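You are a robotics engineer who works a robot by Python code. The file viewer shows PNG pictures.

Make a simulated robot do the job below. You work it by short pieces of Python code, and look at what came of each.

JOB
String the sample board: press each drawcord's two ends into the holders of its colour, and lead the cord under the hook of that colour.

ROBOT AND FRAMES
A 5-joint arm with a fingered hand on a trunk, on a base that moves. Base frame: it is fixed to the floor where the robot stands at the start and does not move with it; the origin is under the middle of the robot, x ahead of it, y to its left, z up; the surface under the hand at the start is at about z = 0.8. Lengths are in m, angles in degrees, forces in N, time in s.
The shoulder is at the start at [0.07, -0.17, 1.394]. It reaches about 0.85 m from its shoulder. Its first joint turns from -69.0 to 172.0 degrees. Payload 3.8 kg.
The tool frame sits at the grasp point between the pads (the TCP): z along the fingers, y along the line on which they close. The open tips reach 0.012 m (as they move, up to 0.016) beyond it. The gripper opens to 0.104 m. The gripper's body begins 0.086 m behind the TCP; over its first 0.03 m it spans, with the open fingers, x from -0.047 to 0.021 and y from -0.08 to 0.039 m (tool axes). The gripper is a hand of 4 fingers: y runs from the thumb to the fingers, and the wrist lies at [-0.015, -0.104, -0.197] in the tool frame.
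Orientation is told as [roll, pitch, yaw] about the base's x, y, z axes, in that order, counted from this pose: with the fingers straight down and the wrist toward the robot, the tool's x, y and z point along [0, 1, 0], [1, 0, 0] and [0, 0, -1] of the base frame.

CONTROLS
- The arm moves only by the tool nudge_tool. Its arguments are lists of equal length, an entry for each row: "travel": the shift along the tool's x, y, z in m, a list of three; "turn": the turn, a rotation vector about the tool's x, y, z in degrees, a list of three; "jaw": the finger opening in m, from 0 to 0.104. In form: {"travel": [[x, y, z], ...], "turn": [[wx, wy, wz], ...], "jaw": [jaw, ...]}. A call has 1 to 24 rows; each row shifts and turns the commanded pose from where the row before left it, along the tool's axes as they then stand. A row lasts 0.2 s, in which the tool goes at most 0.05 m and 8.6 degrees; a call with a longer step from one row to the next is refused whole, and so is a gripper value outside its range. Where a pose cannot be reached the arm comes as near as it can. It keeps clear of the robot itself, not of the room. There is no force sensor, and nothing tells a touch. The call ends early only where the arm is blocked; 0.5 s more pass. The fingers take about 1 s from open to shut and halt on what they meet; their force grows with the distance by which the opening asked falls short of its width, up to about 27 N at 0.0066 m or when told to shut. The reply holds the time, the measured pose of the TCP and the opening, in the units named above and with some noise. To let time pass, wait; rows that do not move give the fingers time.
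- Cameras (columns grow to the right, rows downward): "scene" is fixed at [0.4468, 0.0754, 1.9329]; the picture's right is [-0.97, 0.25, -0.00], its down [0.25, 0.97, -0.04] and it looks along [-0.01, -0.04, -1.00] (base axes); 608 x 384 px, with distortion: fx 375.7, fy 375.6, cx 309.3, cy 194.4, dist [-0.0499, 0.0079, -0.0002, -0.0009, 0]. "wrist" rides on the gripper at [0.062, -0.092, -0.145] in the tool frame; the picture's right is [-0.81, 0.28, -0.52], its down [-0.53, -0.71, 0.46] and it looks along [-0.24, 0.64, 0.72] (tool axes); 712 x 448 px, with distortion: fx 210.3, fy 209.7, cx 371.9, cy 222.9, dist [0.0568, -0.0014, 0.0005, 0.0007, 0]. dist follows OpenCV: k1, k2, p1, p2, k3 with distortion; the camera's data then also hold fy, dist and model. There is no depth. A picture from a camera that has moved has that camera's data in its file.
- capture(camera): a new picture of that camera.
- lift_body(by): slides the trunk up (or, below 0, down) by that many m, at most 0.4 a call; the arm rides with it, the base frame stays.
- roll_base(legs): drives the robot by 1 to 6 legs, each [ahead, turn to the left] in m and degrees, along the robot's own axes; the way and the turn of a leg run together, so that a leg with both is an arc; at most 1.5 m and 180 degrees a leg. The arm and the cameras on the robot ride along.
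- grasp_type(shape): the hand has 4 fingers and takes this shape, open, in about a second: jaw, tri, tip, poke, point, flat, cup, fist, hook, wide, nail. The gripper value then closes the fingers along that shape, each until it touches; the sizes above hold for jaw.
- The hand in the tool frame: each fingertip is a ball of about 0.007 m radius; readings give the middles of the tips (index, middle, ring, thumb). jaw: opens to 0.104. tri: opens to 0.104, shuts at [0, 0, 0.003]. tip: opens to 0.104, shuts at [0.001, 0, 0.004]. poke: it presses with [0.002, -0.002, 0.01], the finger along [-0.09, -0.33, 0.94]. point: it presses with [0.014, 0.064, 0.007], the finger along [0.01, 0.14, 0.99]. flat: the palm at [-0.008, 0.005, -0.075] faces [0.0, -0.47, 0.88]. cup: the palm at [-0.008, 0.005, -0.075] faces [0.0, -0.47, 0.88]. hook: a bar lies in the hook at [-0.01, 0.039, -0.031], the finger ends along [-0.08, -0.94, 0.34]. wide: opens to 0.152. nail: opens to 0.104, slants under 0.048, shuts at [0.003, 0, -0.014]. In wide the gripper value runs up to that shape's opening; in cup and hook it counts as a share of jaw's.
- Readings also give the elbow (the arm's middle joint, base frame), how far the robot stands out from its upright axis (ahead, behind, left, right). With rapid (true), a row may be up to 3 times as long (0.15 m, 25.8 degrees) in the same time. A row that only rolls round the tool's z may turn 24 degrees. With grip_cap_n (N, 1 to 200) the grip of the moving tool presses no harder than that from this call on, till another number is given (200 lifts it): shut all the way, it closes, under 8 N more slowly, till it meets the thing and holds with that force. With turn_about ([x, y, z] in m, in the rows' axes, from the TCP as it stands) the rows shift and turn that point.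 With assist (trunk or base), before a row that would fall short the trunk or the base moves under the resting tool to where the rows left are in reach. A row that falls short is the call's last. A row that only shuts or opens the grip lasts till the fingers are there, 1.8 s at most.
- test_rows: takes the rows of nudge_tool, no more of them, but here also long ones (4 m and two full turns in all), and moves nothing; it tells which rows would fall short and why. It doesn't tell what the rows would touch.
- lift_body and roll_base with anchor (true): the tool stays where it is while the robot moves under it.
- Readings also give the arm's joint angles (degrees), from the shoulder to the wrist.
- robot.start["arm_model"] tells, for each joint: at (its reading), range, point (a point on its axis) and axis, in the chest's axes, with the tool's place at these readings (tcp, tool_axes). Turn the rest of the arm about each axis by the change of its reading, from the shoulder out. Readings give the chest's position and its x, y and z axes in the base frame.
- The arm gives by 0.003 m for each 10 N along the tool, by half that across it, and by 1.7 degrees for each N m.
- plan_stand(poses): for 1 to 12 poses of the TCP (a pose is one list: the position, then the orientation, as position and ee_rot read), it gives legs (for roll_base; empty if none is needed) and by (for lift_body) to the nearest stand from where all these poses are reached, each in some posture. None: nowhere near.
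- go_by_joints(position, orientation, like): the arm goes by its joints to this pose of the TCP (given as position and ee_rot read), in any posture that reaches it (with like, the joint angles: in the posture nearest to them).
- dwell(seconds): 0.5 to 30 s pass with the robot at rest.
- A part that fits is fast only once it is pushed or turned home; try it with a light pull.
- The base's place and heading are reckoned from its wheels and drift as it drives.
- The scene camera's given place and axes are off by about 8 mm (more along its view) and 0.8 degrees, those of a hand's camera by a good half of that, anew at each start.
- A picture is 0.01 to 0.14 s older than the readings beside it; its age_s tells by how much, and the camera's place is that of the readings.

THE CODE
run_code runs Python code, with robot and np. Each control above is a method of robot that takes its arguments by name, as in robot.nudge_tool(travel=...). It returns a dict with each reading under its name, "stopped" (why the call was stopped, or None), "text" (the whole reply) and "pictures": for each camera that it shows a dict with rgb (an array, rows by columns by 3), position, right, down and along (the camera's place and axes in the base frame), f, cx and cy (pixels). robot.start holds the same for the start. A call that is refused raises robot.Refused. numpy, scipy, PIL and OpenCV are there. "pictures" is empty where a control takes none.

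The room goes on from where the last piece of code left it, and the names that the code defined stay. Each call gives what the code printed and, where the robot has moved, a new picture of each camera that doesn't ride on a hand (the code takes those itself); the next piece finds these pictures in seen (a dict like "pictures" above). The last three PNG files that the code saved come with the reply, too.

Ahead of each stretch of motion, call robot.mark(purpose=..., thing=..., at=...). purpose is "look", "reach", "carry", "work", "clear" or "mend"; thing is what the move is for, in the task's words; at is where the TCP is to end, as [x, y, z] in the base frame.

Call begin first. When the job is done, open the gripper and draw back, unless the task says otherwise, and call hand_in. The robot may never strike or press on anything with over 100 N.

Request:
begin()

```text
The code runs in /workdir/runs/start0.
clock: 0.0
position: [0.3856, -0.3168, 1.0287]
ee_rot: [-0.1, 0.1, -0.1]
gripper_width: 0.1038
shape: jaw
fingertips: [[0.0058, 0.0583, 0.0029], [-0.0111, 0.059, 0.004], [-0.028, 0.059, 0.0001], [0.0001, -0.0583, 0.0017]]
joint angles: [-53.0, 113.0, 0.0, 131.2, 0.0, -41.2, 113.0]
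elbow: [0.1949, -0.4803, 1.4501]
trunk travel left (down, up): [-0.847, 0.093]
robot x, y, heading: [0.0023, -0.0013, -0.1]
stands out: [0.463, 0.272, 0.309, 0.562]
chest position: [0.0001, -0.0006, 1.3942]
chest axes: [[1.0, 0.0, 0.0], [0.0, 1.0, 0.0002], [0.0, -0.0002, 1.0]]
at 0 s; pictures: scene
```

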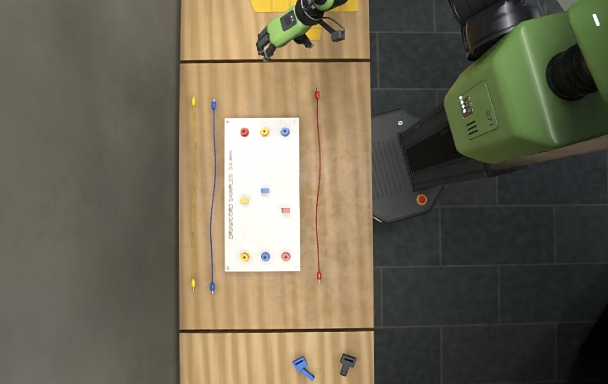

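```python
import numpy as np, cv2
from PIL import Image
print(robot.start.keys())
for k,v in robot.start.items():
    if k!='pictures': print(k, v)
p=robot.start['pictures']['scene']
print({k:v for k,v in p.items() if k!='rgb'})
im=Image.fromarray(p['rgb'])
im.crop((170,70,380,310)).resize((1260,1440),Image.BICUBIC).save('s0.png')
w=robot.capture(camera='wrist')
print(w.keys())
pw=w['pictures']['wrist']
print({k:v for k,v in pw.items() if k!='rgb'})
Image.fromarray(pw['rgb']).resize((1424,896),Image.BICUBIC).save('w0.png')
```

```text
dict_keys(['stopped', 'text', 'clock', 'position', 'ee_rot', 'gripper_width', 'shape', 'fingertips', 'joint angles', 'elbow', 'trunk travel left (down, up)', 'robot x, y, heading', 'stands out', 'chest position', 'chest axes', 'pictures', 'arm_model'])
stopped None
text clock: 0.0
position: [0.3856, -0.3168, 1.0287]
ee_rot: [-0.1, 0.1, -0.1]
gripper_width: 0.1038
shape: jaw
fingertips: [[0.0058, 0.0583, 0.0029], [-0.0111, 0.059, 0.004], [-0.028, 0.059, 0.0001], [0.0001, -0.0583, 0.0017]]
joint angles: [-53.0, 113.0, 0.0, 131.2, 0.0, -41.2, 113.0]
elbow: [0.1949, -0.4803, 1.4501]
trunk travel left (down, up): [-0.847, 0.093]
robot x, y, heading: [0.0023, -0.0013, -0.1]
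stands out: [0.463, 0.272, 0.309, 0.562]
chest position: [0.0001, -0.0006, 1.3942]
chest axes: [[1.0, 0.0, 0.0], [0.0, 1.0, 0.0002], [0.0, -0.0002, 1.0]]
clock 0.0
position [0.3856, -0.3168, 1.0287]
ee_rot [-0.1, 0.1, -0.1]
gripper_width 0.1038
shape jaw
fingertips [[0.0058, 0.0583, 0.0029], [-0.0111, 0.059, 0.004], [-0.028, 0.059, 0.0001], [0.0001, -0.0583, 0.0017]]
joint angles [-53.0, 113.0, 0.0, 131.2, 0.0, -41.2, 113.0]
elbow [0.1949, -0.4803, 1.4501]
trunk travel left (down, up) [-0.847, 0.093]
robot x, y, heading [0.0023, -0.0013, -0.1]
stands out [0.463, 0.272, 0.309, 0.562]
chest position [0.0001, -0.0006, 1.3942]
chest axes [[1.0, 0.0, 0.0], [0.0, 1.0, 0.0002], [0.0, -0.0002, 1.0]]
arm_model {'at': [-52.99, 112.96, 0.0, 131.22, 0.0, -41.21, 112.95], 'range': [[-66.0, 170.0], [-23.0, 147.0], [0.0, 0.0], [2.0, 144.0], [0.0, 0.0], [-115.0, 115.0], [-172.0, 172.0]], 'point': [[0.0699, -0.1001, 0.0001], [0.0699, -0.1692, 0.0001], [0.1017, -0.263, 0.024], [0.1935, -0.4819, 0.0562], [0.2347, -0.4474, -0.0227], [0.2824, -0.3304, -0.1683], [0.3155, -0.3305, -0.2122]], 'axis': [[0.0, -1.0, 0.0002], [-0.6019, 0.0002, 0.7985], [0.0, 0.0, 0.0], [0.7353, 0.3902, 0.5542], [0.0, 0.0, 0.0], [0.7353, 0.3902, 0.5542], [0.6019, -0.0001, -0.7986]], 'slides': [False, False, False, False, False, False, False], 'tcp': [0.3869, -0.3155, -0.3655], 'tool_axes': [[-0.0001, 1.0, -0.0002], [1.0, 0.0001, 0.0001], [0.0001, -0.0002, -1.0]]}
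{'position': array([0.4468, 0.0754, 1.9329]), 'right': array([-9.678e-01,  2.516e-01, -2.000e-04]), 'down': array([ 0.2514,  0.967 , -0.0413]), 'along': array([-0.0102, -0.0401, -0.9991]), 'f': 375.7, 'cx': 309.3, 'cy': 194.4, 'fy': 375.6, 'dist': array([-0.0499,  0.0079, -0.0002, -0.0009,  0.    ]), 'model': 'radial', 'age_s': 0.057}
dict_keys(['stopped', 'text', 'taken', 'pictures'])
{'position': array([ 0.2943, -0.2532,  1.1724]), 'right': array([ 0.274 , -0.8102,  0.5182]), 'down': array([-0.7138, -0.5325, -0.4549]), 'along': array([ 0.6445, -0.2453, -0.7242]), 'f': 210.3, 'cx': 371.9, 'cy': 222.9, 'fy': 209.7, 'dist': array([ 0.0568, -0.0014,  0.0005,  0.0007,  0.    ]), 'model': 'radial', 'age_s': 0.043}
at 0 s; pictures: s0.png, w0.png
```

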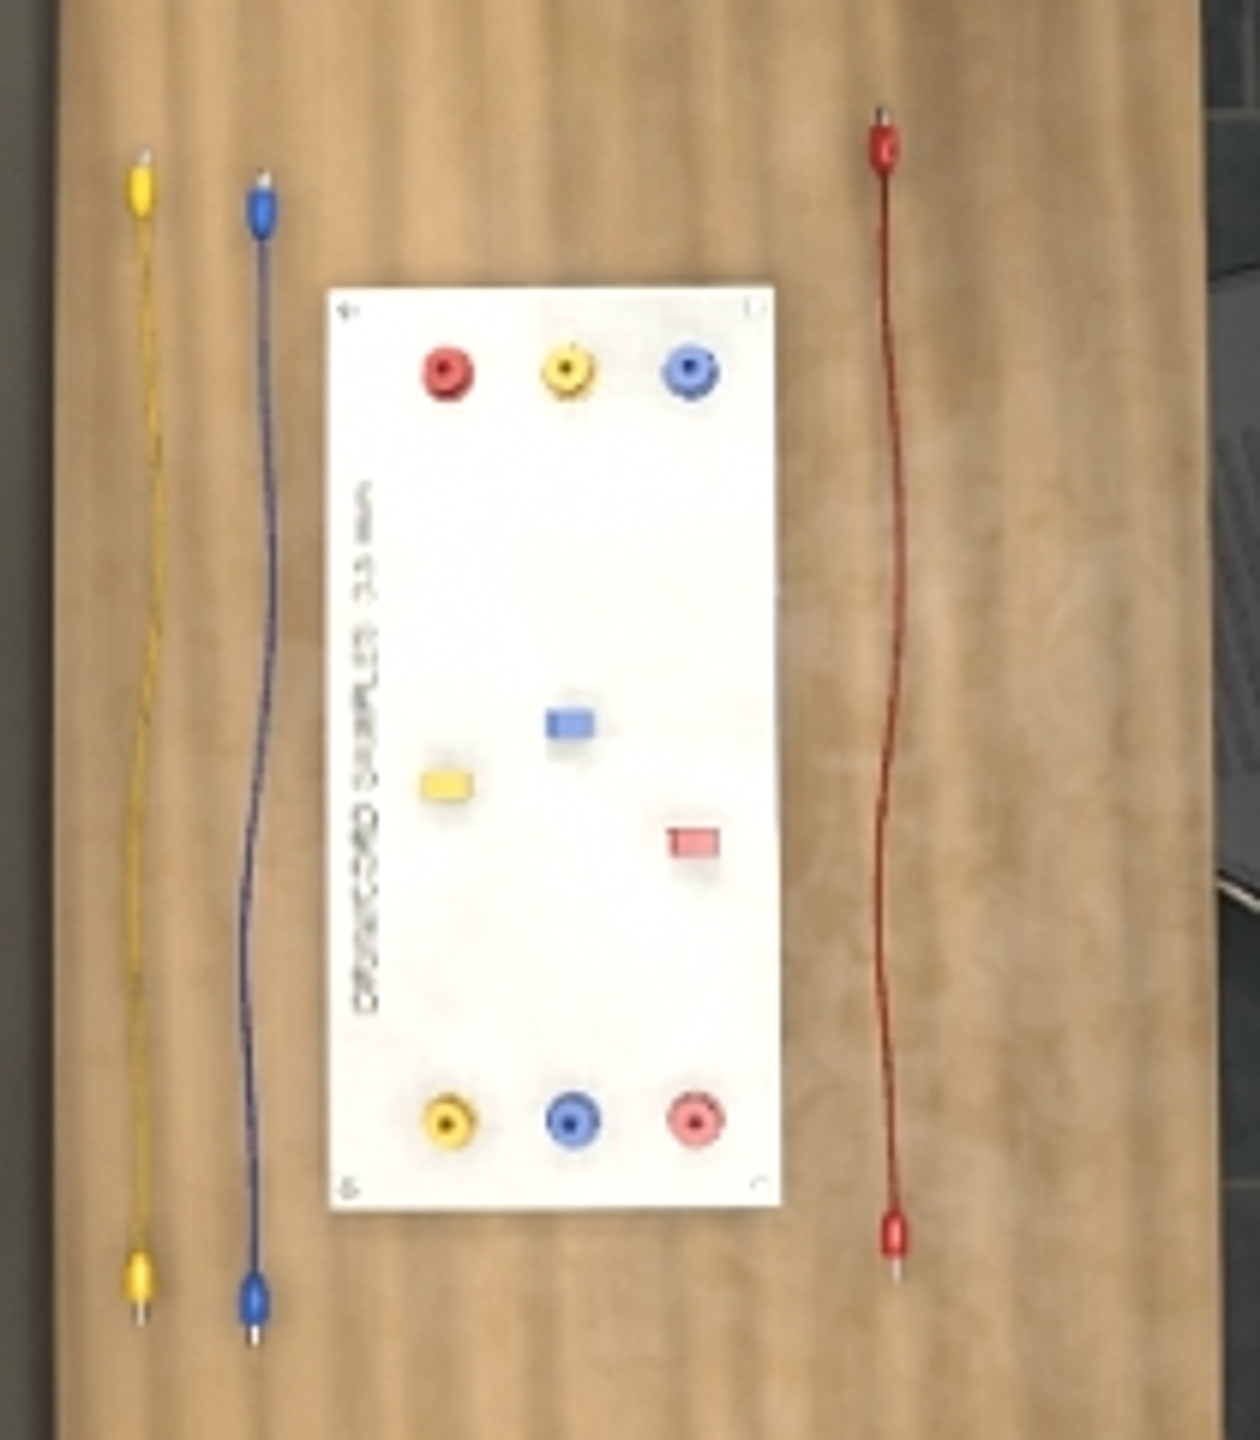

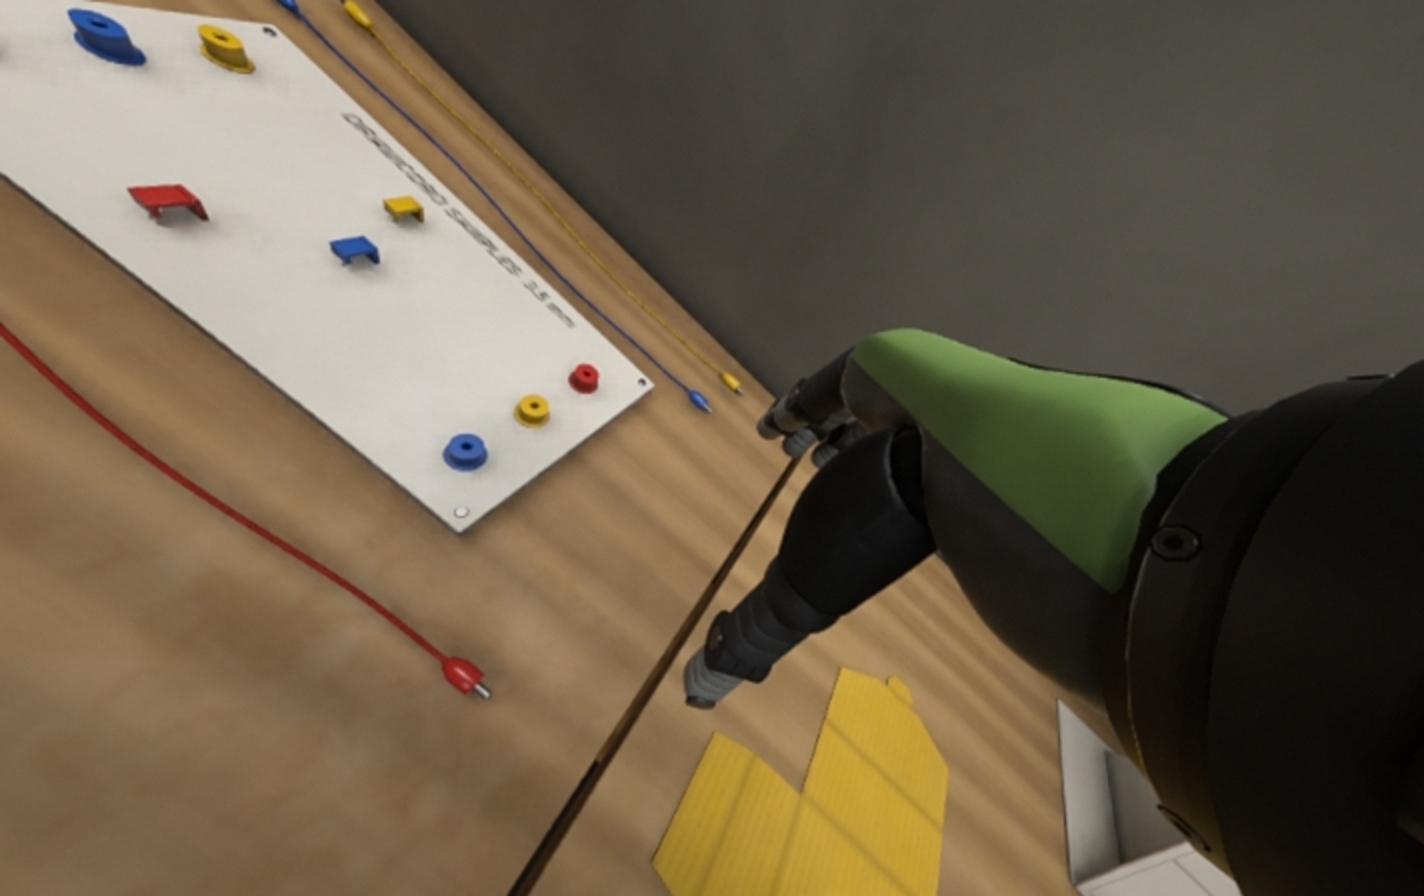

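```python
from scipy.spatial.transform import Rotation as Rot
def grab(cam,n=1):
    acc=None
    for i in range(n):
        p=robot.capture(camera=cam)['pictures'][cam]
        acc=p['rgb'].astype(float) if acc is None else acc+p['rgb']
    p=dict(p); p['rgb']=(acc/n).round().clip(0,255).astype(np.uint8); p['f32']=(acc/n).astype(np.float32)
    return p
def Kof(p): return np.array([[p['f'],0,p['cx']],[0,p['fy'],p['cy']],[0,0,1.]])
def Rof(p):
    R=np.array([p['right'],p['down'],p['along']]).T
    u,s,vt=np.linalg.svd(R); return u@vt
def ray(p,uv):
    x=cv2.undistortPointsIter(np.array([[uv]],float),Kof(p),np.array(p['dist'],float),None,None,(3,100,1e-9))[0,0]
    d=Rof(p)@np.array([x[0],x[1],1.]); return d/np.linalg.norm(d)
def onz(p,uv,z):
    d=ray(p,uv); o=np.array(p['position']); return o+d*(z-o[2])/d[2]
def proj(p,X):
    X=np.atleast_2d(np.array(X,float)); Xc=(X-p['position'])@Rof(p)
    return cv2.projectPoints(Xc,np.zeros(3),np.zeros(3),Kof(p),np.array(p['dist'],float))[0][:,0]
def tri(obs):
    A=np.zeros((3,3));b=np.zeros(3)
    for p,uv in obs:
        d=ray(p,uv);M=np.eye(3)-np.outer(d,d);A+=M;b+=M@p['position']
    X=np.linalg.solve(A,b)
    return X,[np.round(proj(p,X)[0]-uv,1) for p,uv in obs]
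def crop(p,box,s,name,grid=10,pts=None,gain=1.0):
    x0,y0,x1,y1=box
    im=p['rgb'] if isinstance(p,dict) else p
    M=np.array([[s,0,(-x0+0.5)*s-0.5],[0,s,(-y0+0.5)*s-0.5]],float)
    c=cv2.warpAffine(im,M,(int((x1-x0)*s),int((y1-y0)*s)),flags=cv2.INTER_CUBIC)
    if gain!=1: c=(255*(c/255.)**(1/gain)).astype(np.uint8)
    c=np.ascontiguousarray(c)
    if grid:
        for x in range(-(-x0//grid)*grid,x1,grid):
            X=int((x-x0+0.5)*s); cv2.line(c,(X,0),(X,8),(0,255,0),1); cv2.putText(c,str(x),(X-12,20),0,0.4,(0,160,0),1)
        for y in range(-(-y0//grid)*grid,y1,grid):
            Y=int((y-y0+0.5)*s); cv2.line(c,(0,Y),(8,Y),(0,255,0),1); cv2.putText(c,str(y),(10,Y+4),0,0.4,(0,160,0),1)
    if pts is not None:
        for q in pts:
            cv2.circle(c,(int((q[0]-x0+0.5)*s),int((q[1]-y0+0.5)*s)),2,(0,255,0),-1)
    if name: Image.fromarray(c).save(name)
    return c
S0=grab('scene',8); W0=grab('wrist',8)
crop(W0,(50,80,230,150),8,'a.png')
crop(W0,(200,170,380,280),8,'b.png')
crop(W0,(210,315,260,360),16,'c.png',grid=5)
```

```text
at 0 s; pictures: a.png, b.png, c.png
```

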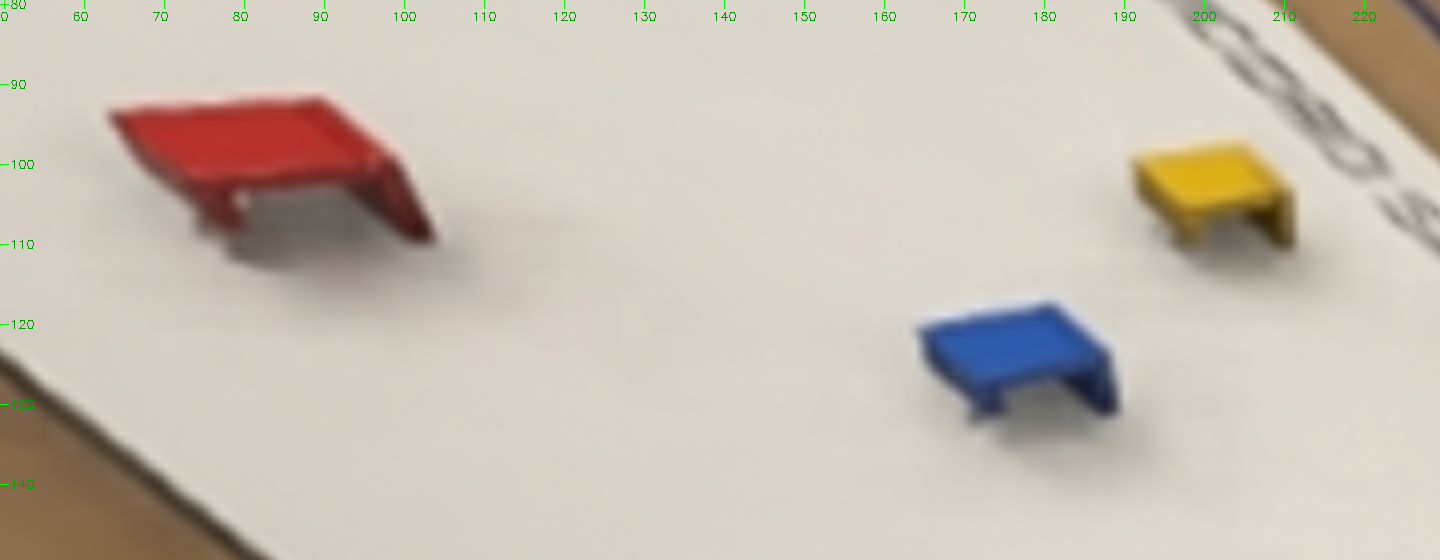

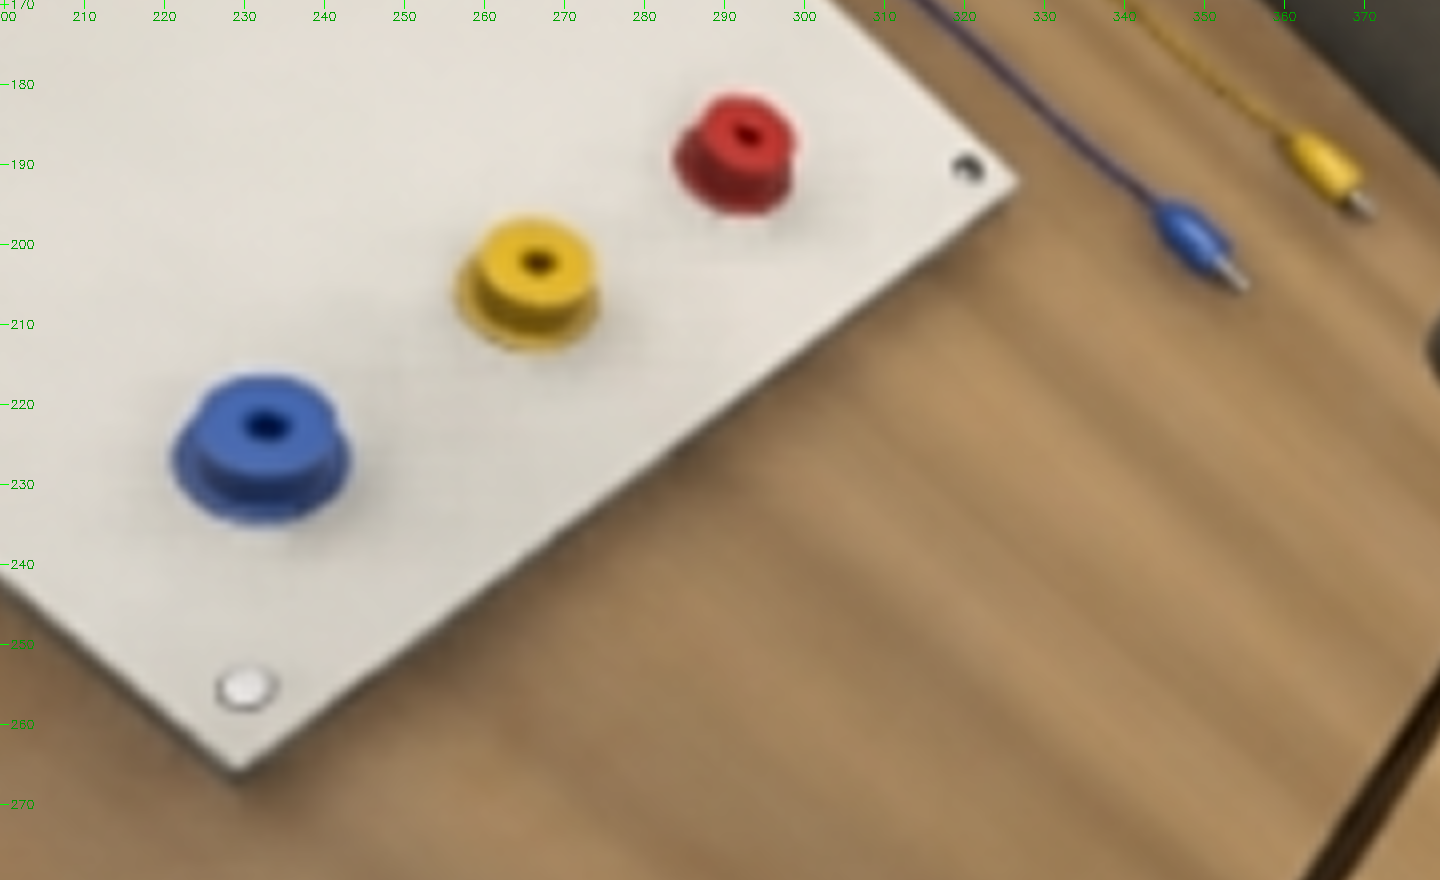

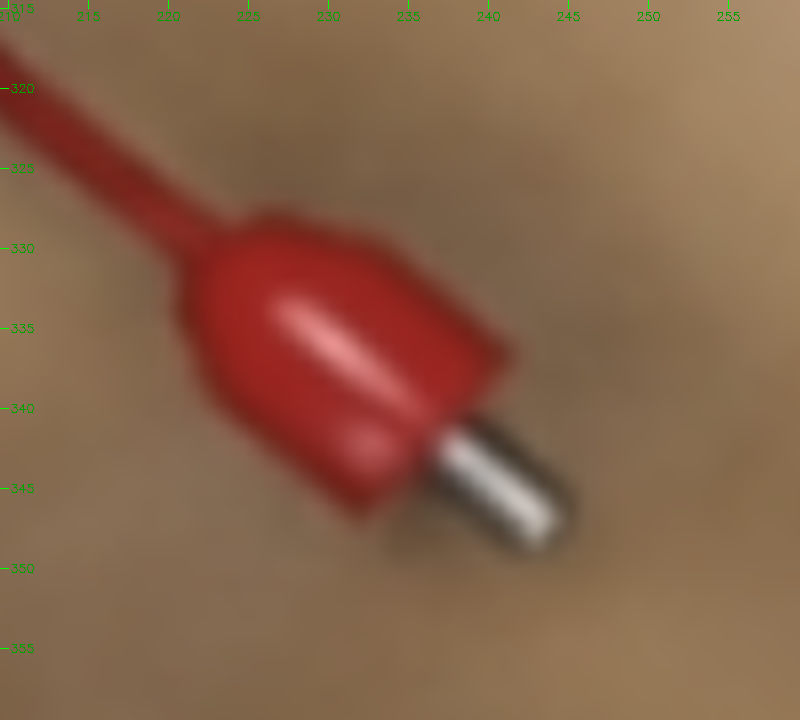

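```python
crop(S0,(180,80,330,145),9,'a.png',grid=5)
crop(S0,(180,240,330,305),9,'b.png',grid=5)
crop(S0,(230,175,305,225),16,'c.png',grid=5,gain=0.5)
```

```text
at 0 s; pictures: a.png, b.png, c.png
```

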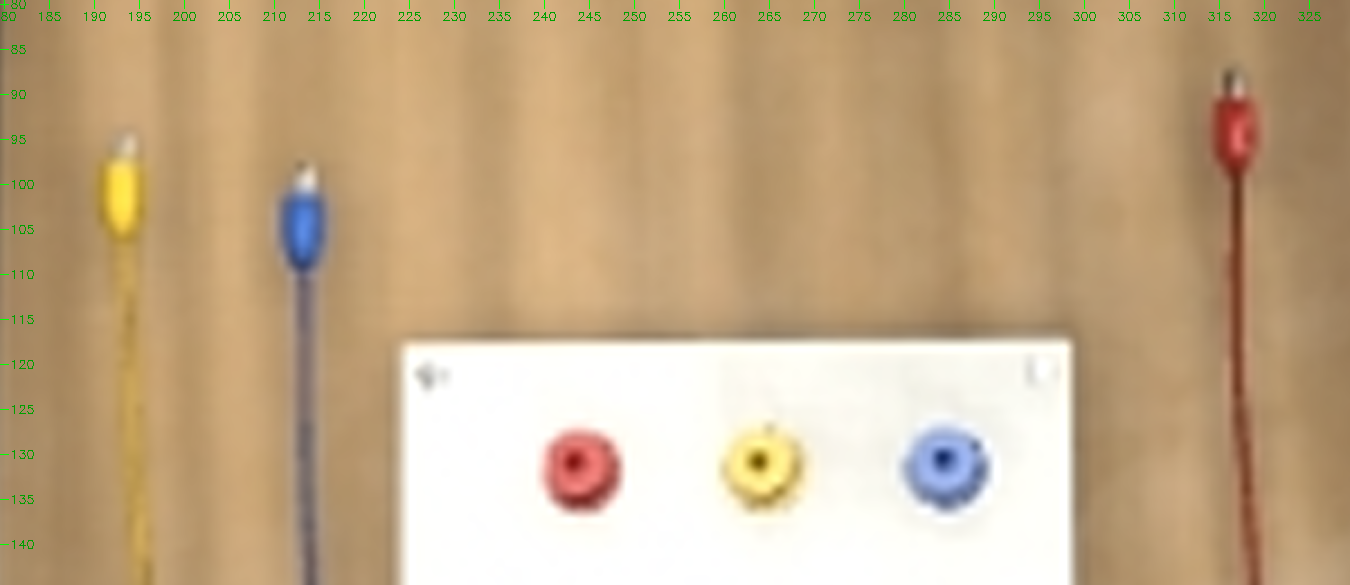

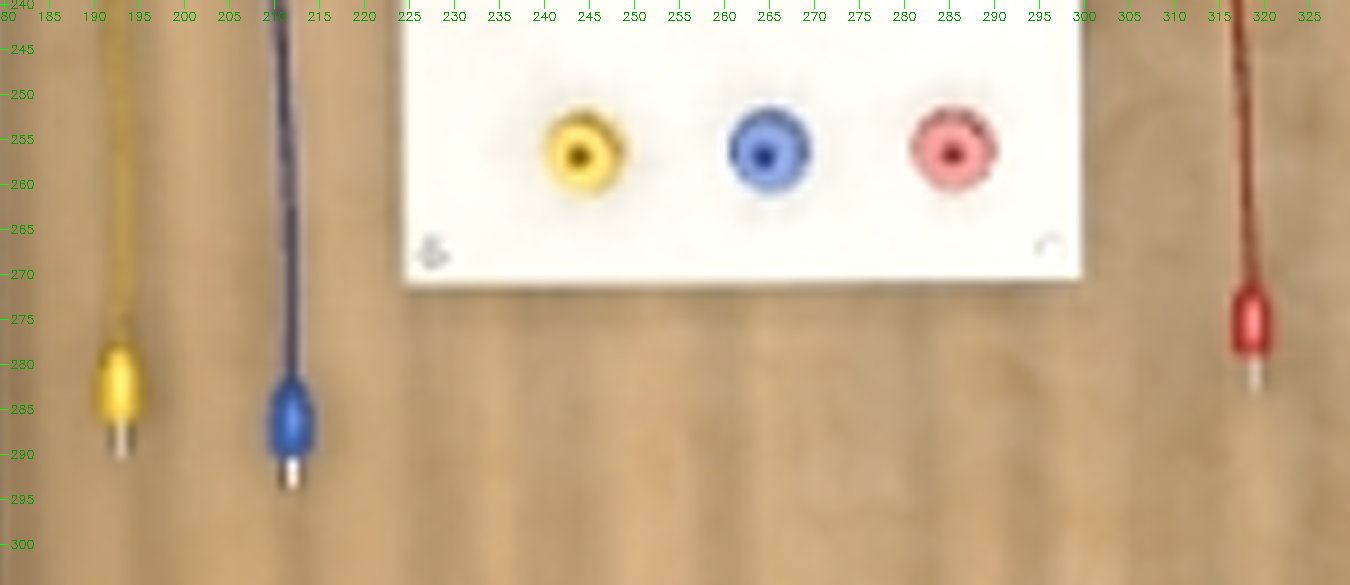

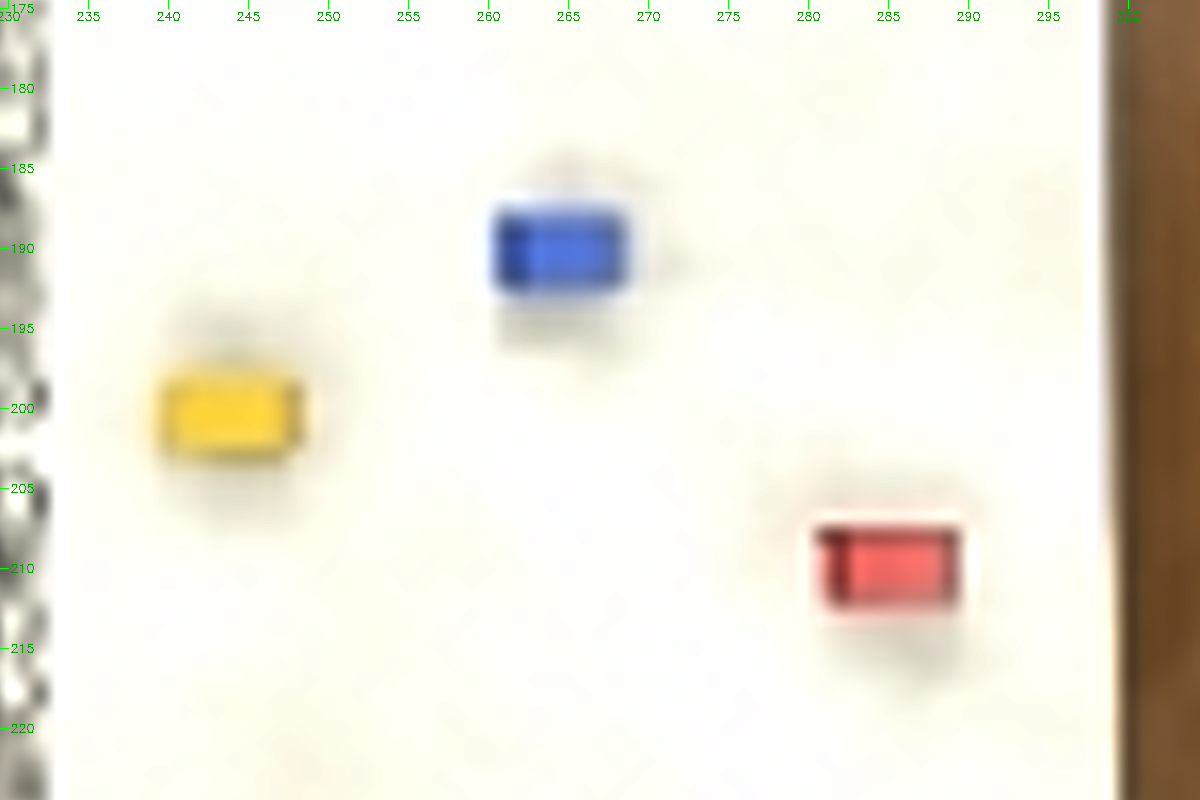

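```python
np.set_printoptions(precision=4,suppress=True,linewidth=160)
pairs={
'hR_r':((243.3,130.8),(293.0,186.4)),
'hY_r':((263.8,130.7),(266.7,202.2)),
'hB_r':((284.3,130.4),(232.8,222.7)),
'corner_far_r':((224.1,117.4),(326.8,192.0)),
'corner_near_r':((298.7,117.1),(229.2,265.6)),
'red_r_tip':((316.4,87.0),(243.8,347.8)),
'red_r_back':((316.9,99.0),(223.0,330.2)),
'blue_r_tip':((213.4,97.5),(355.3,205.3)),
'blue_r_back':((213.2,109.6),(343.8,195.0)),
'yel_r_tip':((193.5,94.2),(370.8,196.0)),
'yel_r_back':((193.1,106.0),(360.6,186.6)),
'hY_l':((243.9,256.8),(110.5,18.5)),
'hB_l':((264.5,256.9),(49.3,11.2)),
'corner_far_l':((224.3,271.3),(137,12.2)),
'hookB':((264.6,190.2),(176.3,122.5)),
'hookR':((285.1,210.0),(85,96.8)),
'hookY':((243.8,200.5),(201,101.6)),
}
for k,(a,b) in pairs.items():
    X,e=tri([(S0,a),(W0,b)]); print(k,X,e,onz(S0,a,0.8),onz(W0,b,0.8))
for k,a in {'hR_l':(285.4,256.6),'red_l_tip':(319,283),'red_l_back':(318.4,271),'blue_l_tip':(212,293.7),'blue_l_back':(211.9,281.5),'yel_l_tip':(192.9,290.2),'yel_l_back':(192.8,277.8),'corner_near_l':(299.7,270.4),'edge1':(370,100),'edge2':(373,300),'far1':(180,100),'far2':(179,300)}.items(): print(k,onz(S0,a,0.805))
```

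```text
hR_r [ 0.5747 -0.1966  0.825 ] [array([1.5, 1.5]), array([3.4, 0. ])] [ 0.581  -0.2084  0.8   ] [ 0.59   -0.1875  0.8   ]
hY_r [ 0.5144 -0.1813  0.825 ] [array([1.9, 1.4]), array([ 4.4, -0.4])] [ 0.5204 -0.1928  0.8   ] [ 0.5247 -0.171   0.8   ]
hB_r [ 0.4536 -0.1666  0.8262] [array([2.4, 1.3]), array([ 6.1, -1.3])] [ 0.4598 -0.1779  0.8   ] [ 0.4589 -0.1549  0.8   ]
corner_far_r [ 0.624  -0.2552  0.8098] [array([1.2, 1.5]), array([2.5, 0.2])] [ 0.6279 -0.2636  0.8   ] [ 0.6292 -0.2502  0.8   ]
corner_near_r [ 0.4015 -0.1995  0.8092] [array([2.3, 1. ]), array([ 6.1, -2.2])] [ 0.4071 -0.2066  0.8   ] [ 0.3978 -0.1936  0.8   ]
red_r_tip [ 0.3234 -0.2796  0.7972] [array([2.8, 0.9]), array([ 7.3, -5.1])] [ 0.3311 -0.2836  0.8   ] [ 0.3156 -0.2748  0.8   ]
red_r_back [ 0.3319 -0.244   0.7967] [array([2.5, 0.7]), array([ 6.9, -4.5])] [ 0.3391 -0.247   0.8   ] [ 0.3247 -0.2403  0.8   ]
blue_r_tip [ 0.6434 -0.3267  0.8031] [array([0.7, 1.3]), array([1.7, 0.3])] [ 0.6451 -0.3322  0.8   ] [ 0.6441 -0.3232  0.8   ]
blue_r_back [ 0.6529 -0.2909  0.8012] [array([0.8, 1.2]), array([1.8, 0.3])] [ 0.6546 -0.2957  0.8   ] [ 0.6514 -0.287   0.8   ]
yel_r_tip [ 0.7002 -0.3521  0.8049] [array([0.6, 1.2]), array([1.4, 0.3])] [ 0.7021 -0.3581  0.8   ] [ 0.7034 -0.3494  0.8   ]
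yel_r_back [ 0.7101 -0.3174  0.8028] [array([0.7, 1.2]), array([1.5, 0.3])] [ 0.7119 -0.3225  0.8   ] [ 0.7108 -0.3139  0.8   ]
hY_l [0.6591 0.1638 0.8367] [array([2.4, 0.9]), array([7.4, 1.6])] [0.6726 0.1623 0.8   ] [0.6913 0.2131 0.8   ]
hB_l [0.6005 0.1787 0.8369] [array([2.6, 0.8]), array([10.,  2.])] [0.6127 0.178  0.8   ] [0.6262 0.23   0.8   ]
corner_far_l [0.7294 0.1919 0.8212] [array([2.2, 1. ]), array([5.8, 1.4])] [0.7406 0.1897 0.8   ] [0.7486 0.2222 0.8   ]
hookB [ 0.5535 -0.009   0.8333] [array([2.3, 1. ]), array([6.3, 0.1])] [ 0.5627 -0.0163  0.8   ] [0.572  0.0191 0.8   ]
hookR [0.5096 0.0611 0.8356] [array([2.2, 0.6]), array([8.5, 0.3])] [0.5177 0.0572 0.8   ] [0.5256 0.0976 0.8   ]
hookY [0.6205 0.0052 0.8334] [array([2.2, 1.1]), array([5.2, 0.4])] [ 0.6313 -0.0019  0.8   ] [0.6459 0.0349 0.8   ]
hR_l [0.5512 0.1923 0.805 ]
red_l_tip [0.4738 0.2937 0.805 ]
red_l_back [0.4666 0.2587 0.805 ]
blue_l_tip [0.7917 0.2448 0.805 ]
blue_l_back [0.783  0.2095 0.805 ]
yel_l_tip [0.8449 0.2206 0.805 ]
yel_l_back [0.8361 0.1846 0.805 ]
corner_near_l [0.5202 0.2429 0.805 ]
edge1 [ 0.1835 -0.2022  0.805 ]
edge2 [0.3305 0.3837 0.805 ]
far1 [ 0.7455 -0.3494  0.805 ]
far2 [0.8929 0.2387 0.805 ]
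at 0 s; pictures: none, as the robot has not moved
```

```python
AM=robot.start['arm_model']
JI=[0,1,3,5,6]
q_at=np.array(AM['at'])[JI]; QR=np.array(AM['range'])[JI]
PT=np.array(AM['point'])[JI]; AX=np.array(AM['axis'])[JI]; AX/=np.linalg.norm(AX,axis=1)[:,None]
TCP0=np.array(AM['tcp']); RT0=np.array(AM['tool_axes']).T
R_ref=np.array([[0,1,0],[1,0,0],[0,0,-1.]]).T
def rodr(a,th):
    K=np.array([[0,-a[2],a[1]],[a[2],0,-a[0]],[-a[1],a[0],0]]); return np.eye(3)+np.sin(th)*K+(1-np.cos(th))*K@K
def fk_chest(q,full=False):
    R=np.eye(3);t=np.zeros(3);pts=[];axs=[]
    for i in range(5):
        pts.append(R@PT[i]+t);axs.append(R@AX[i])
        Ri=rodr(AX[i],np.radians(q[i]-q_at[i])); ti=PT[i]-Ri@PT[i]
        t=R@ti+t;R=R@Ri
    if full: return R@TCP0+t,R@RT0,np.array(pts),np.array(axs)
    return R@TCP0+t,R@RT0
def Rz(d): return rodr(np.array([0,0,1.]),np.radians(d))
def fk(q,st,full=False):
    # st = (x,y,heading,chest z)
    B=Rz(st[2]);o=np.array([st[0],st[1],st[3]])
    r=fk_chest(q,True)
    if full: return B@r[0]+o,B@r[1],r[2]@B.T+o,r[3]@B.T
    return B@r[0]+o,B@r[1]
def e2R(e): return Rot.from_euler('xyz',e,degrees=True).as_matrix()@R_ref
def R2e(R): return Rot.from_matrix(R@R_ref.T).as_euler('xyz',degrees=True)
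print(fk_chest(np.zeros(5),True))
for tr,tu in [([0.1,0,0],[0,0,0]),([0,0.1,0],[0,0,0]),([0,0,0.1],[0,0,0]),([0,0,0],[0,0,20]),([0,0,0],[0,20,0]),([0,0,0],[20,0,0]),([0.01,0,0],[0,0,0]),([0.03,0,0],[0,0,0])]:
    r=robot.test_rows(travel=[tr],turn=[tu],jaw=[0.104]); print(tr,tu,r['text'])
print(r)
```

```text
(array([ 0.0346, -0.1543, -0.8434]), array([[ 0.0002,  0.7986, -0.6019],
       [ 1.    , -0.0002, -0.    ],
       [-0.0001, -0.6019, -0.7986]]), array([[ 0.0699, -0.1001,  0.0001],
       [ 0.0699, -0.1692,  0.0001],
       [ 0.0996, -0.1692, -0.3395],
       [ 0.07  , -0.1693, -0.623 ],
       [ 0.0699, -0.1693, -0.678 ]]), array([[ 0.    , -1.    ,  0.0002],
       [-1.    ,  0.    ,  0.    ],
       [-0.0001, -1.    ,  0.0002],
       [-0.0001, -1.    ,  0.0002],
       [-0.0001, -0.0001, -1.    ]]))
[0.1, 0, 0] [0, 0, 0] would fall short: row 1 (row 1: the arm can't take that pose from this posture; short by 0.098 m and 0.0 degrees; no clear posture reaches the last pose from here; with assist the robot looks for a place from which the rows are in reach)
fingertips at the last pose, as now bent (base frame): [[0.445, -0.21, 1.025], [0.446, -0.227, 1.024], [0.446, -0.244, 1.028], [0.328, -0.216, 1.026]]
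[0, 0.1, 0] [0, 0, 0] would fall short: row 1 (row 1: the arm can't take that pose from this posture; short by 0.091 m and 0.0 degrees; no clear posture reaches the last pose from here; it does with the base 0.1 m ahead and 0.0 to the left; with assist the robot looks for a place from which the rows are in reach)
fingertips at the last pose, as now bent (base frame): [[0.545, -0.31, 1.025], [0.546, -0.327, 1.024], [0.546, -0.344, 1.028], [0.428, -0.316, 1.026]]
[0, 0, 0.1] [0, 0, 0] would fall short: row 1 (row 1: the arm can't take that pose from this posture; short by 0.099 m and 0.0 degrees; the last pose is in reach with the trunk moved by -0.1 m; with assist the robot looks for a place from which the rows are in reach)
fingertips at the last pose, as now bent (base frame): [[0.445, -0.31, 0.925], [0.446, -0.327, 0.924], [0.446, -0.344, 0.928], [0.328, -0.316, 0.926]]
[0, 0, 0] [0, 0, 20] would fall short: row 1 (row 1: the arm can't take that pose from this posture; short by 0.001 m and 7.0 degrees; no clear posture reaches the last pose from here; it does with the base -0.3 m ahead and 0.0 to the left and the trunk moved by -0.3; it does with the tool turned by [14.0, -5.0, 0.0] degrees about the base axes; with assist the robot looks for a place from which the rows are in reach)
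fingertips at the last pose, as now bent (base frame): [[0.443, -0.33, 1.025], [0.439, -0.346, 1.024], [0.433, -0.362, 1.028], [0.331, -0.296, 1.026]]
[0, 0, 0] [0, 20, 0] would fall short: row 1 (row 1: the arm can't take that pose from this posture; short by 0.001 m and 18.0 degrees; no clear posture reaches the last pose from here; with assist the robot looks for a place from which the rows are in reach)
fingertips at the last pose, as now bent (base frame): [[0.445, -0.309, 1.028], [0.446, -0.325, 1.021], [0.446, -0.342, 1.019], [0.328, -0.315, 1.027]]
[0, 0, 0] [20, 0, 0] would fall short: row 1 (row 1: the arm can't take that pose from this posture; short by 0.001 m and 19.0 degrees; no clear posture reaches the last pose from here; it does with the tool turned by [-20.0, -21.0, 7.0] degrees about the base axes; with assist the robot looks for a place from which the rows are in reach)
fingertips at the last pose, as now bent (base frame): [[0.44, -0.31, 1.006], [0.441, -0.327, 1.005], [0.442, -0.344, 1.008], [0.331, -0.316, 1.047]]
[0.01, 0, 0] [0, 0, 0] would fall short: row 1 (row 1: the arm can't take that pose from this posture; short by 0.008 m and 0.0 degrees; no clear posture reaches the last pose from here; it does with the tool turned by [0.0, -15.0, 0.0] degrees about the base axes; with assist the robot looks for a place from which the rows are in reach)
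fingertips at the last pose, as now bent (base frame): [[0.445, -0.3, 1.025], [0.446, -0.317, 1.024], [0.446, -0.334, 1.028], [0.328, -0.306, 1.026]]
[0.03, 0, 0] [0, 0, 0] would fall short: row 1 (row 1: the arm can't take that pose from this posture; short by 0.028 m and 0.0 degrees; no clear posture reaches the last pose from here; it does with the tool turned by [30.0, 0.0, 0.0] degrees about the base axes; with assist the robot looks for a place from which the rows are in reach)
fingertips at the last pose, as now bent (base frame): [[0.445, -0.28, 1.025], [0.446, -0.297, 1.024], [0.446, -0.314, 1.028], [0.328, -0.286, 1.026]]
{'stopped': None, 'text': "would fall short: row 1 (row 1: the arm can't take that pose from this posture; short by 0.028 m and 0.0 degrees; no clear posture reaches the last pose from here; it does with the tool turned by [30.0, 0.0, 0.0] degrees about the base axes; with assist the robot looks for a place from which the rows are in reach)\nfingertips at the last pose, as now bent (base frame): [[0.445, -0.28, 1.025], [0.446, -0.297, 1.024], [0.446, -0.314, 1.028], [0.328, -0.286, 1.026]]", 'would fall short': "row 1 (row 1: the arm can't take that pose from this posture; short by 0.028 m and 0.0 degrees; no clear posture reaches the last pose from here; it does with the tool turned by [30.0, 0.0, 0.0] degrees about the base axes; with assist the robot looks for a place from which the rows are in reach)", 'fingertips at the last pose, as now bent (base frame)': [[0.445, -0.28, 1.025], [0.446, -0.297, 1.024], [0.446, -0.314, 1.028], [0.328, -0.286, 1.026]], 'pictures': {}}
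at 0 s; pictures: scene
```

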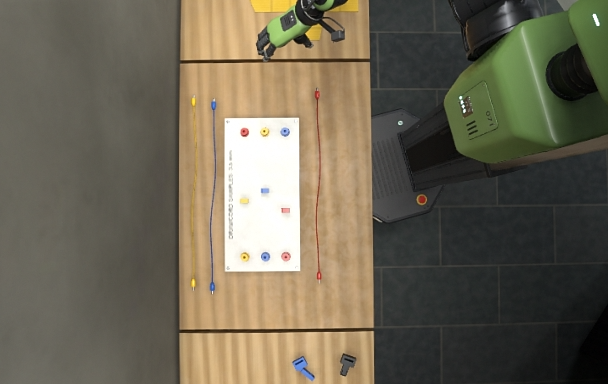

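```python
from scipy.optimize import least_squares
U=np.array([0.9678,-0.2516,0]);V=np.array([0.2516,0.9678,0]);Z=np.array([0,0,1.])
plug={'R_r':np.array([0.330,-0.260,0.807]),'R_l':np.array([0.464,0.272,0.807]),'B_r':np.array([0.648,-0.306,0.807]),'B_l':np.array([0.781,0.223,0.807]),'Y_r':np.array([0.705,-0.333,0.807]),'Y_l':np.array([0.834,0.198,0.807])}
hold={'R_r':np.array([0.575,-0.199,0.82]),'Y_r':np.array([0.515,-0.183,0.82]),'B_r':np.array([0.455,-0.168,0.82]),'Y_l':np.array([0.665,0.164,0.82]),'B_l':np.array([0.605,0.179,0.82]),'R_l':np.array([0.545,0.194,0.82])}
for k in plug: print(k,plug[k]@U,plug[k]@V,hold[k]@U,hold[k]@V)
seeds=[np.array(s,float) for s in [[-53,113,131,-41,113],[0,20,90,-30,0],[30,10,60,-40,20],[20,60,90,-30,60],[0,60,90,30,60],[40,10,60,-40,-60],[40,90,60,40,60],[60,30,30,-60,-30]]]
def ik_axis(P,dtool,dworld,st,q0,w=0.2):
    def f(q):
        p,R=fk(q,st); return np.r_[p-P,w*(R@dtool-dworld)]
    r=least_squares(f,np.clip(q0,QR[:,0]+0.01,QR[:,1]-0.01),bounds=(QR[:,0],QR[:,1]),x_scale=50,xtol=1e-10,ftol=1e-12,gtol=1e-12,max_nfev=60)
    return r.x,np.linalg.norm(r.fun)
def ik_all(P,dtool,dworld,st):
    out=[]
    for s in seeds:
        q,e=ik_axis(P,dtool,dworld,st,s)
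        if e<3e-4 and not any(np.abs(q-o).max()<1 for o in out): out.append(q)
    return out
import time;t0=time.time()
t=np.radians(45)
for k in ['R_r','B_r','R_l','B_l']:
    s=1 if k[-1]=='l' else -1
    dt=np.array([s*np.cos(t),0,np.sin(t)])
    for hd in [0,25]:
      for cz in [1.45,1.3,1.15,1.05]:
        st=(0,0,hd,cz)
        for q in ik_all(plug[k],dt,s*V,st):
            p,R,pts,ax=fk(q,st,True)
            print(k,'pick',hd,cz,q.round(0),'y',(R[:,1]@U).round(2),R[2,1].round(2),'zz',R[2,2].round(2),'elb',pts[2].round(2))
print(time.time()-t0)
```

```text
R_r 0.38478999999999997 -0.1686 0.6065534 -0.04792220000000002
R_l 0.380624 0.379984 0.4786406 0.3248752
B_r 0.704124 -0.13310999999999998 0.4826178 -0.048112400000000013
B_l 0.6997450000000001 0.412319 0.5404826 0.32545419999999997
Y_r 0.7660818 -0.14489940000000004 0.5444598 -0.0475334
Y_l 0.7573284 0.4014588 0.6023246 0.3260332
R_r pick 25 1.45 [ 11.  18.  40. -91. -10.] y 0.28 -0.96 zz -0.2 elb [ 0.26 -0.18  1.14]
R_r pick 25 1.3 [ -17.   28.  111. -115.   13.] y 0.73 -0.68 zz -0.52 elb [ 0.15 -0.29  1.  ]
R_l pick 25 1.45 [ 15. -14.  42. -18.  62.] y 0.93 -0.38 zz -0.66 elb [ 0.2  -0.    1.14]
R_l pick 25 1.3 [  6. -18.  87. -59.  62.] y 0.87 -0.49 zz -0.61 elb [0.15 0.   0.98]
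R_l pick 25 1.15 [ 15. -22. 107. -94.  68.] y 0.78 -0.62 zz -0.55 elb [0.18 0.04 0.85]
R_l pick 25 1.05 [  26.  -23.  113. -112.   74.] y 0.75 -0.66 zz -0.53 elb [0.23 0.07 0.78]
B_l pick 25 1.15 [ 44.  -0.  50. -33.  52.] y 0.99 0.14 zz -0.7 elb [ 0.37 -0.01  0.93]
B_l pick 25 1.05 [ 47.  -0.  65. -50.  53.] y 0.99 0.14 zz -0.7 elb [ 0.38 -0.01  0.84]
B_l pick 25 1.05 [43. -2. 33. 42.  7.] y 0.19 0.98 zz -0.14 elb [ 0.36 -0.01  0.82]
19.19256901741028
at 0 s; pictures: none, as the robot has not moved
```

```python
robot.mark(purpose='reach',thing='drawcord end',at=[0.3856,-0.3168,1.0287])
r=robot.grasp_type(shape='tip'); print(r['text'])
W1=grab('wrist',4); S1=grab('scene',4)
crop(W1,(320,140,560,380),5,'a.png',grid=20,gain=1.6)
crop(S1,(240,0,360,70),10,'b.png',gain=1.3)
```

```text
clock: 0.9
position: [0.3855, -0.3168, 1.0287]
ee_rot: [-0.1, 0.1, -0.1]
gripper_width: 0.1033
shape: tip
fingertips: [[0.0019, 0.0585, 0.0024], [-0.0094, -0.0029, -0.0426], [-0.0246, -0.0068, -0.0496], [0.0001, -0.0583, 0.0017]]
joint angles: [-53.0, 112.9, 0.0, 131.2, 0.0, -41.2, 112.9]
elbow: [0.1949, -0.4803, 1.4501]
trunk travel left (down, up): [-0.847, 0.093]
robot x, y, heading: [0.0023, -0.0013, -0.1]
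stands out: [0.454, 0.272, 0.309, 0.562]
chest position: [-0.0, -0.0006, 1.3942]
chest axes: [[1.0, 0.0, 0.0], [0.0, 1.0, 0.0003], [0.0, -0.0003, 1.0]]
at 1 s; pictures: scene, a.png, b.png
```

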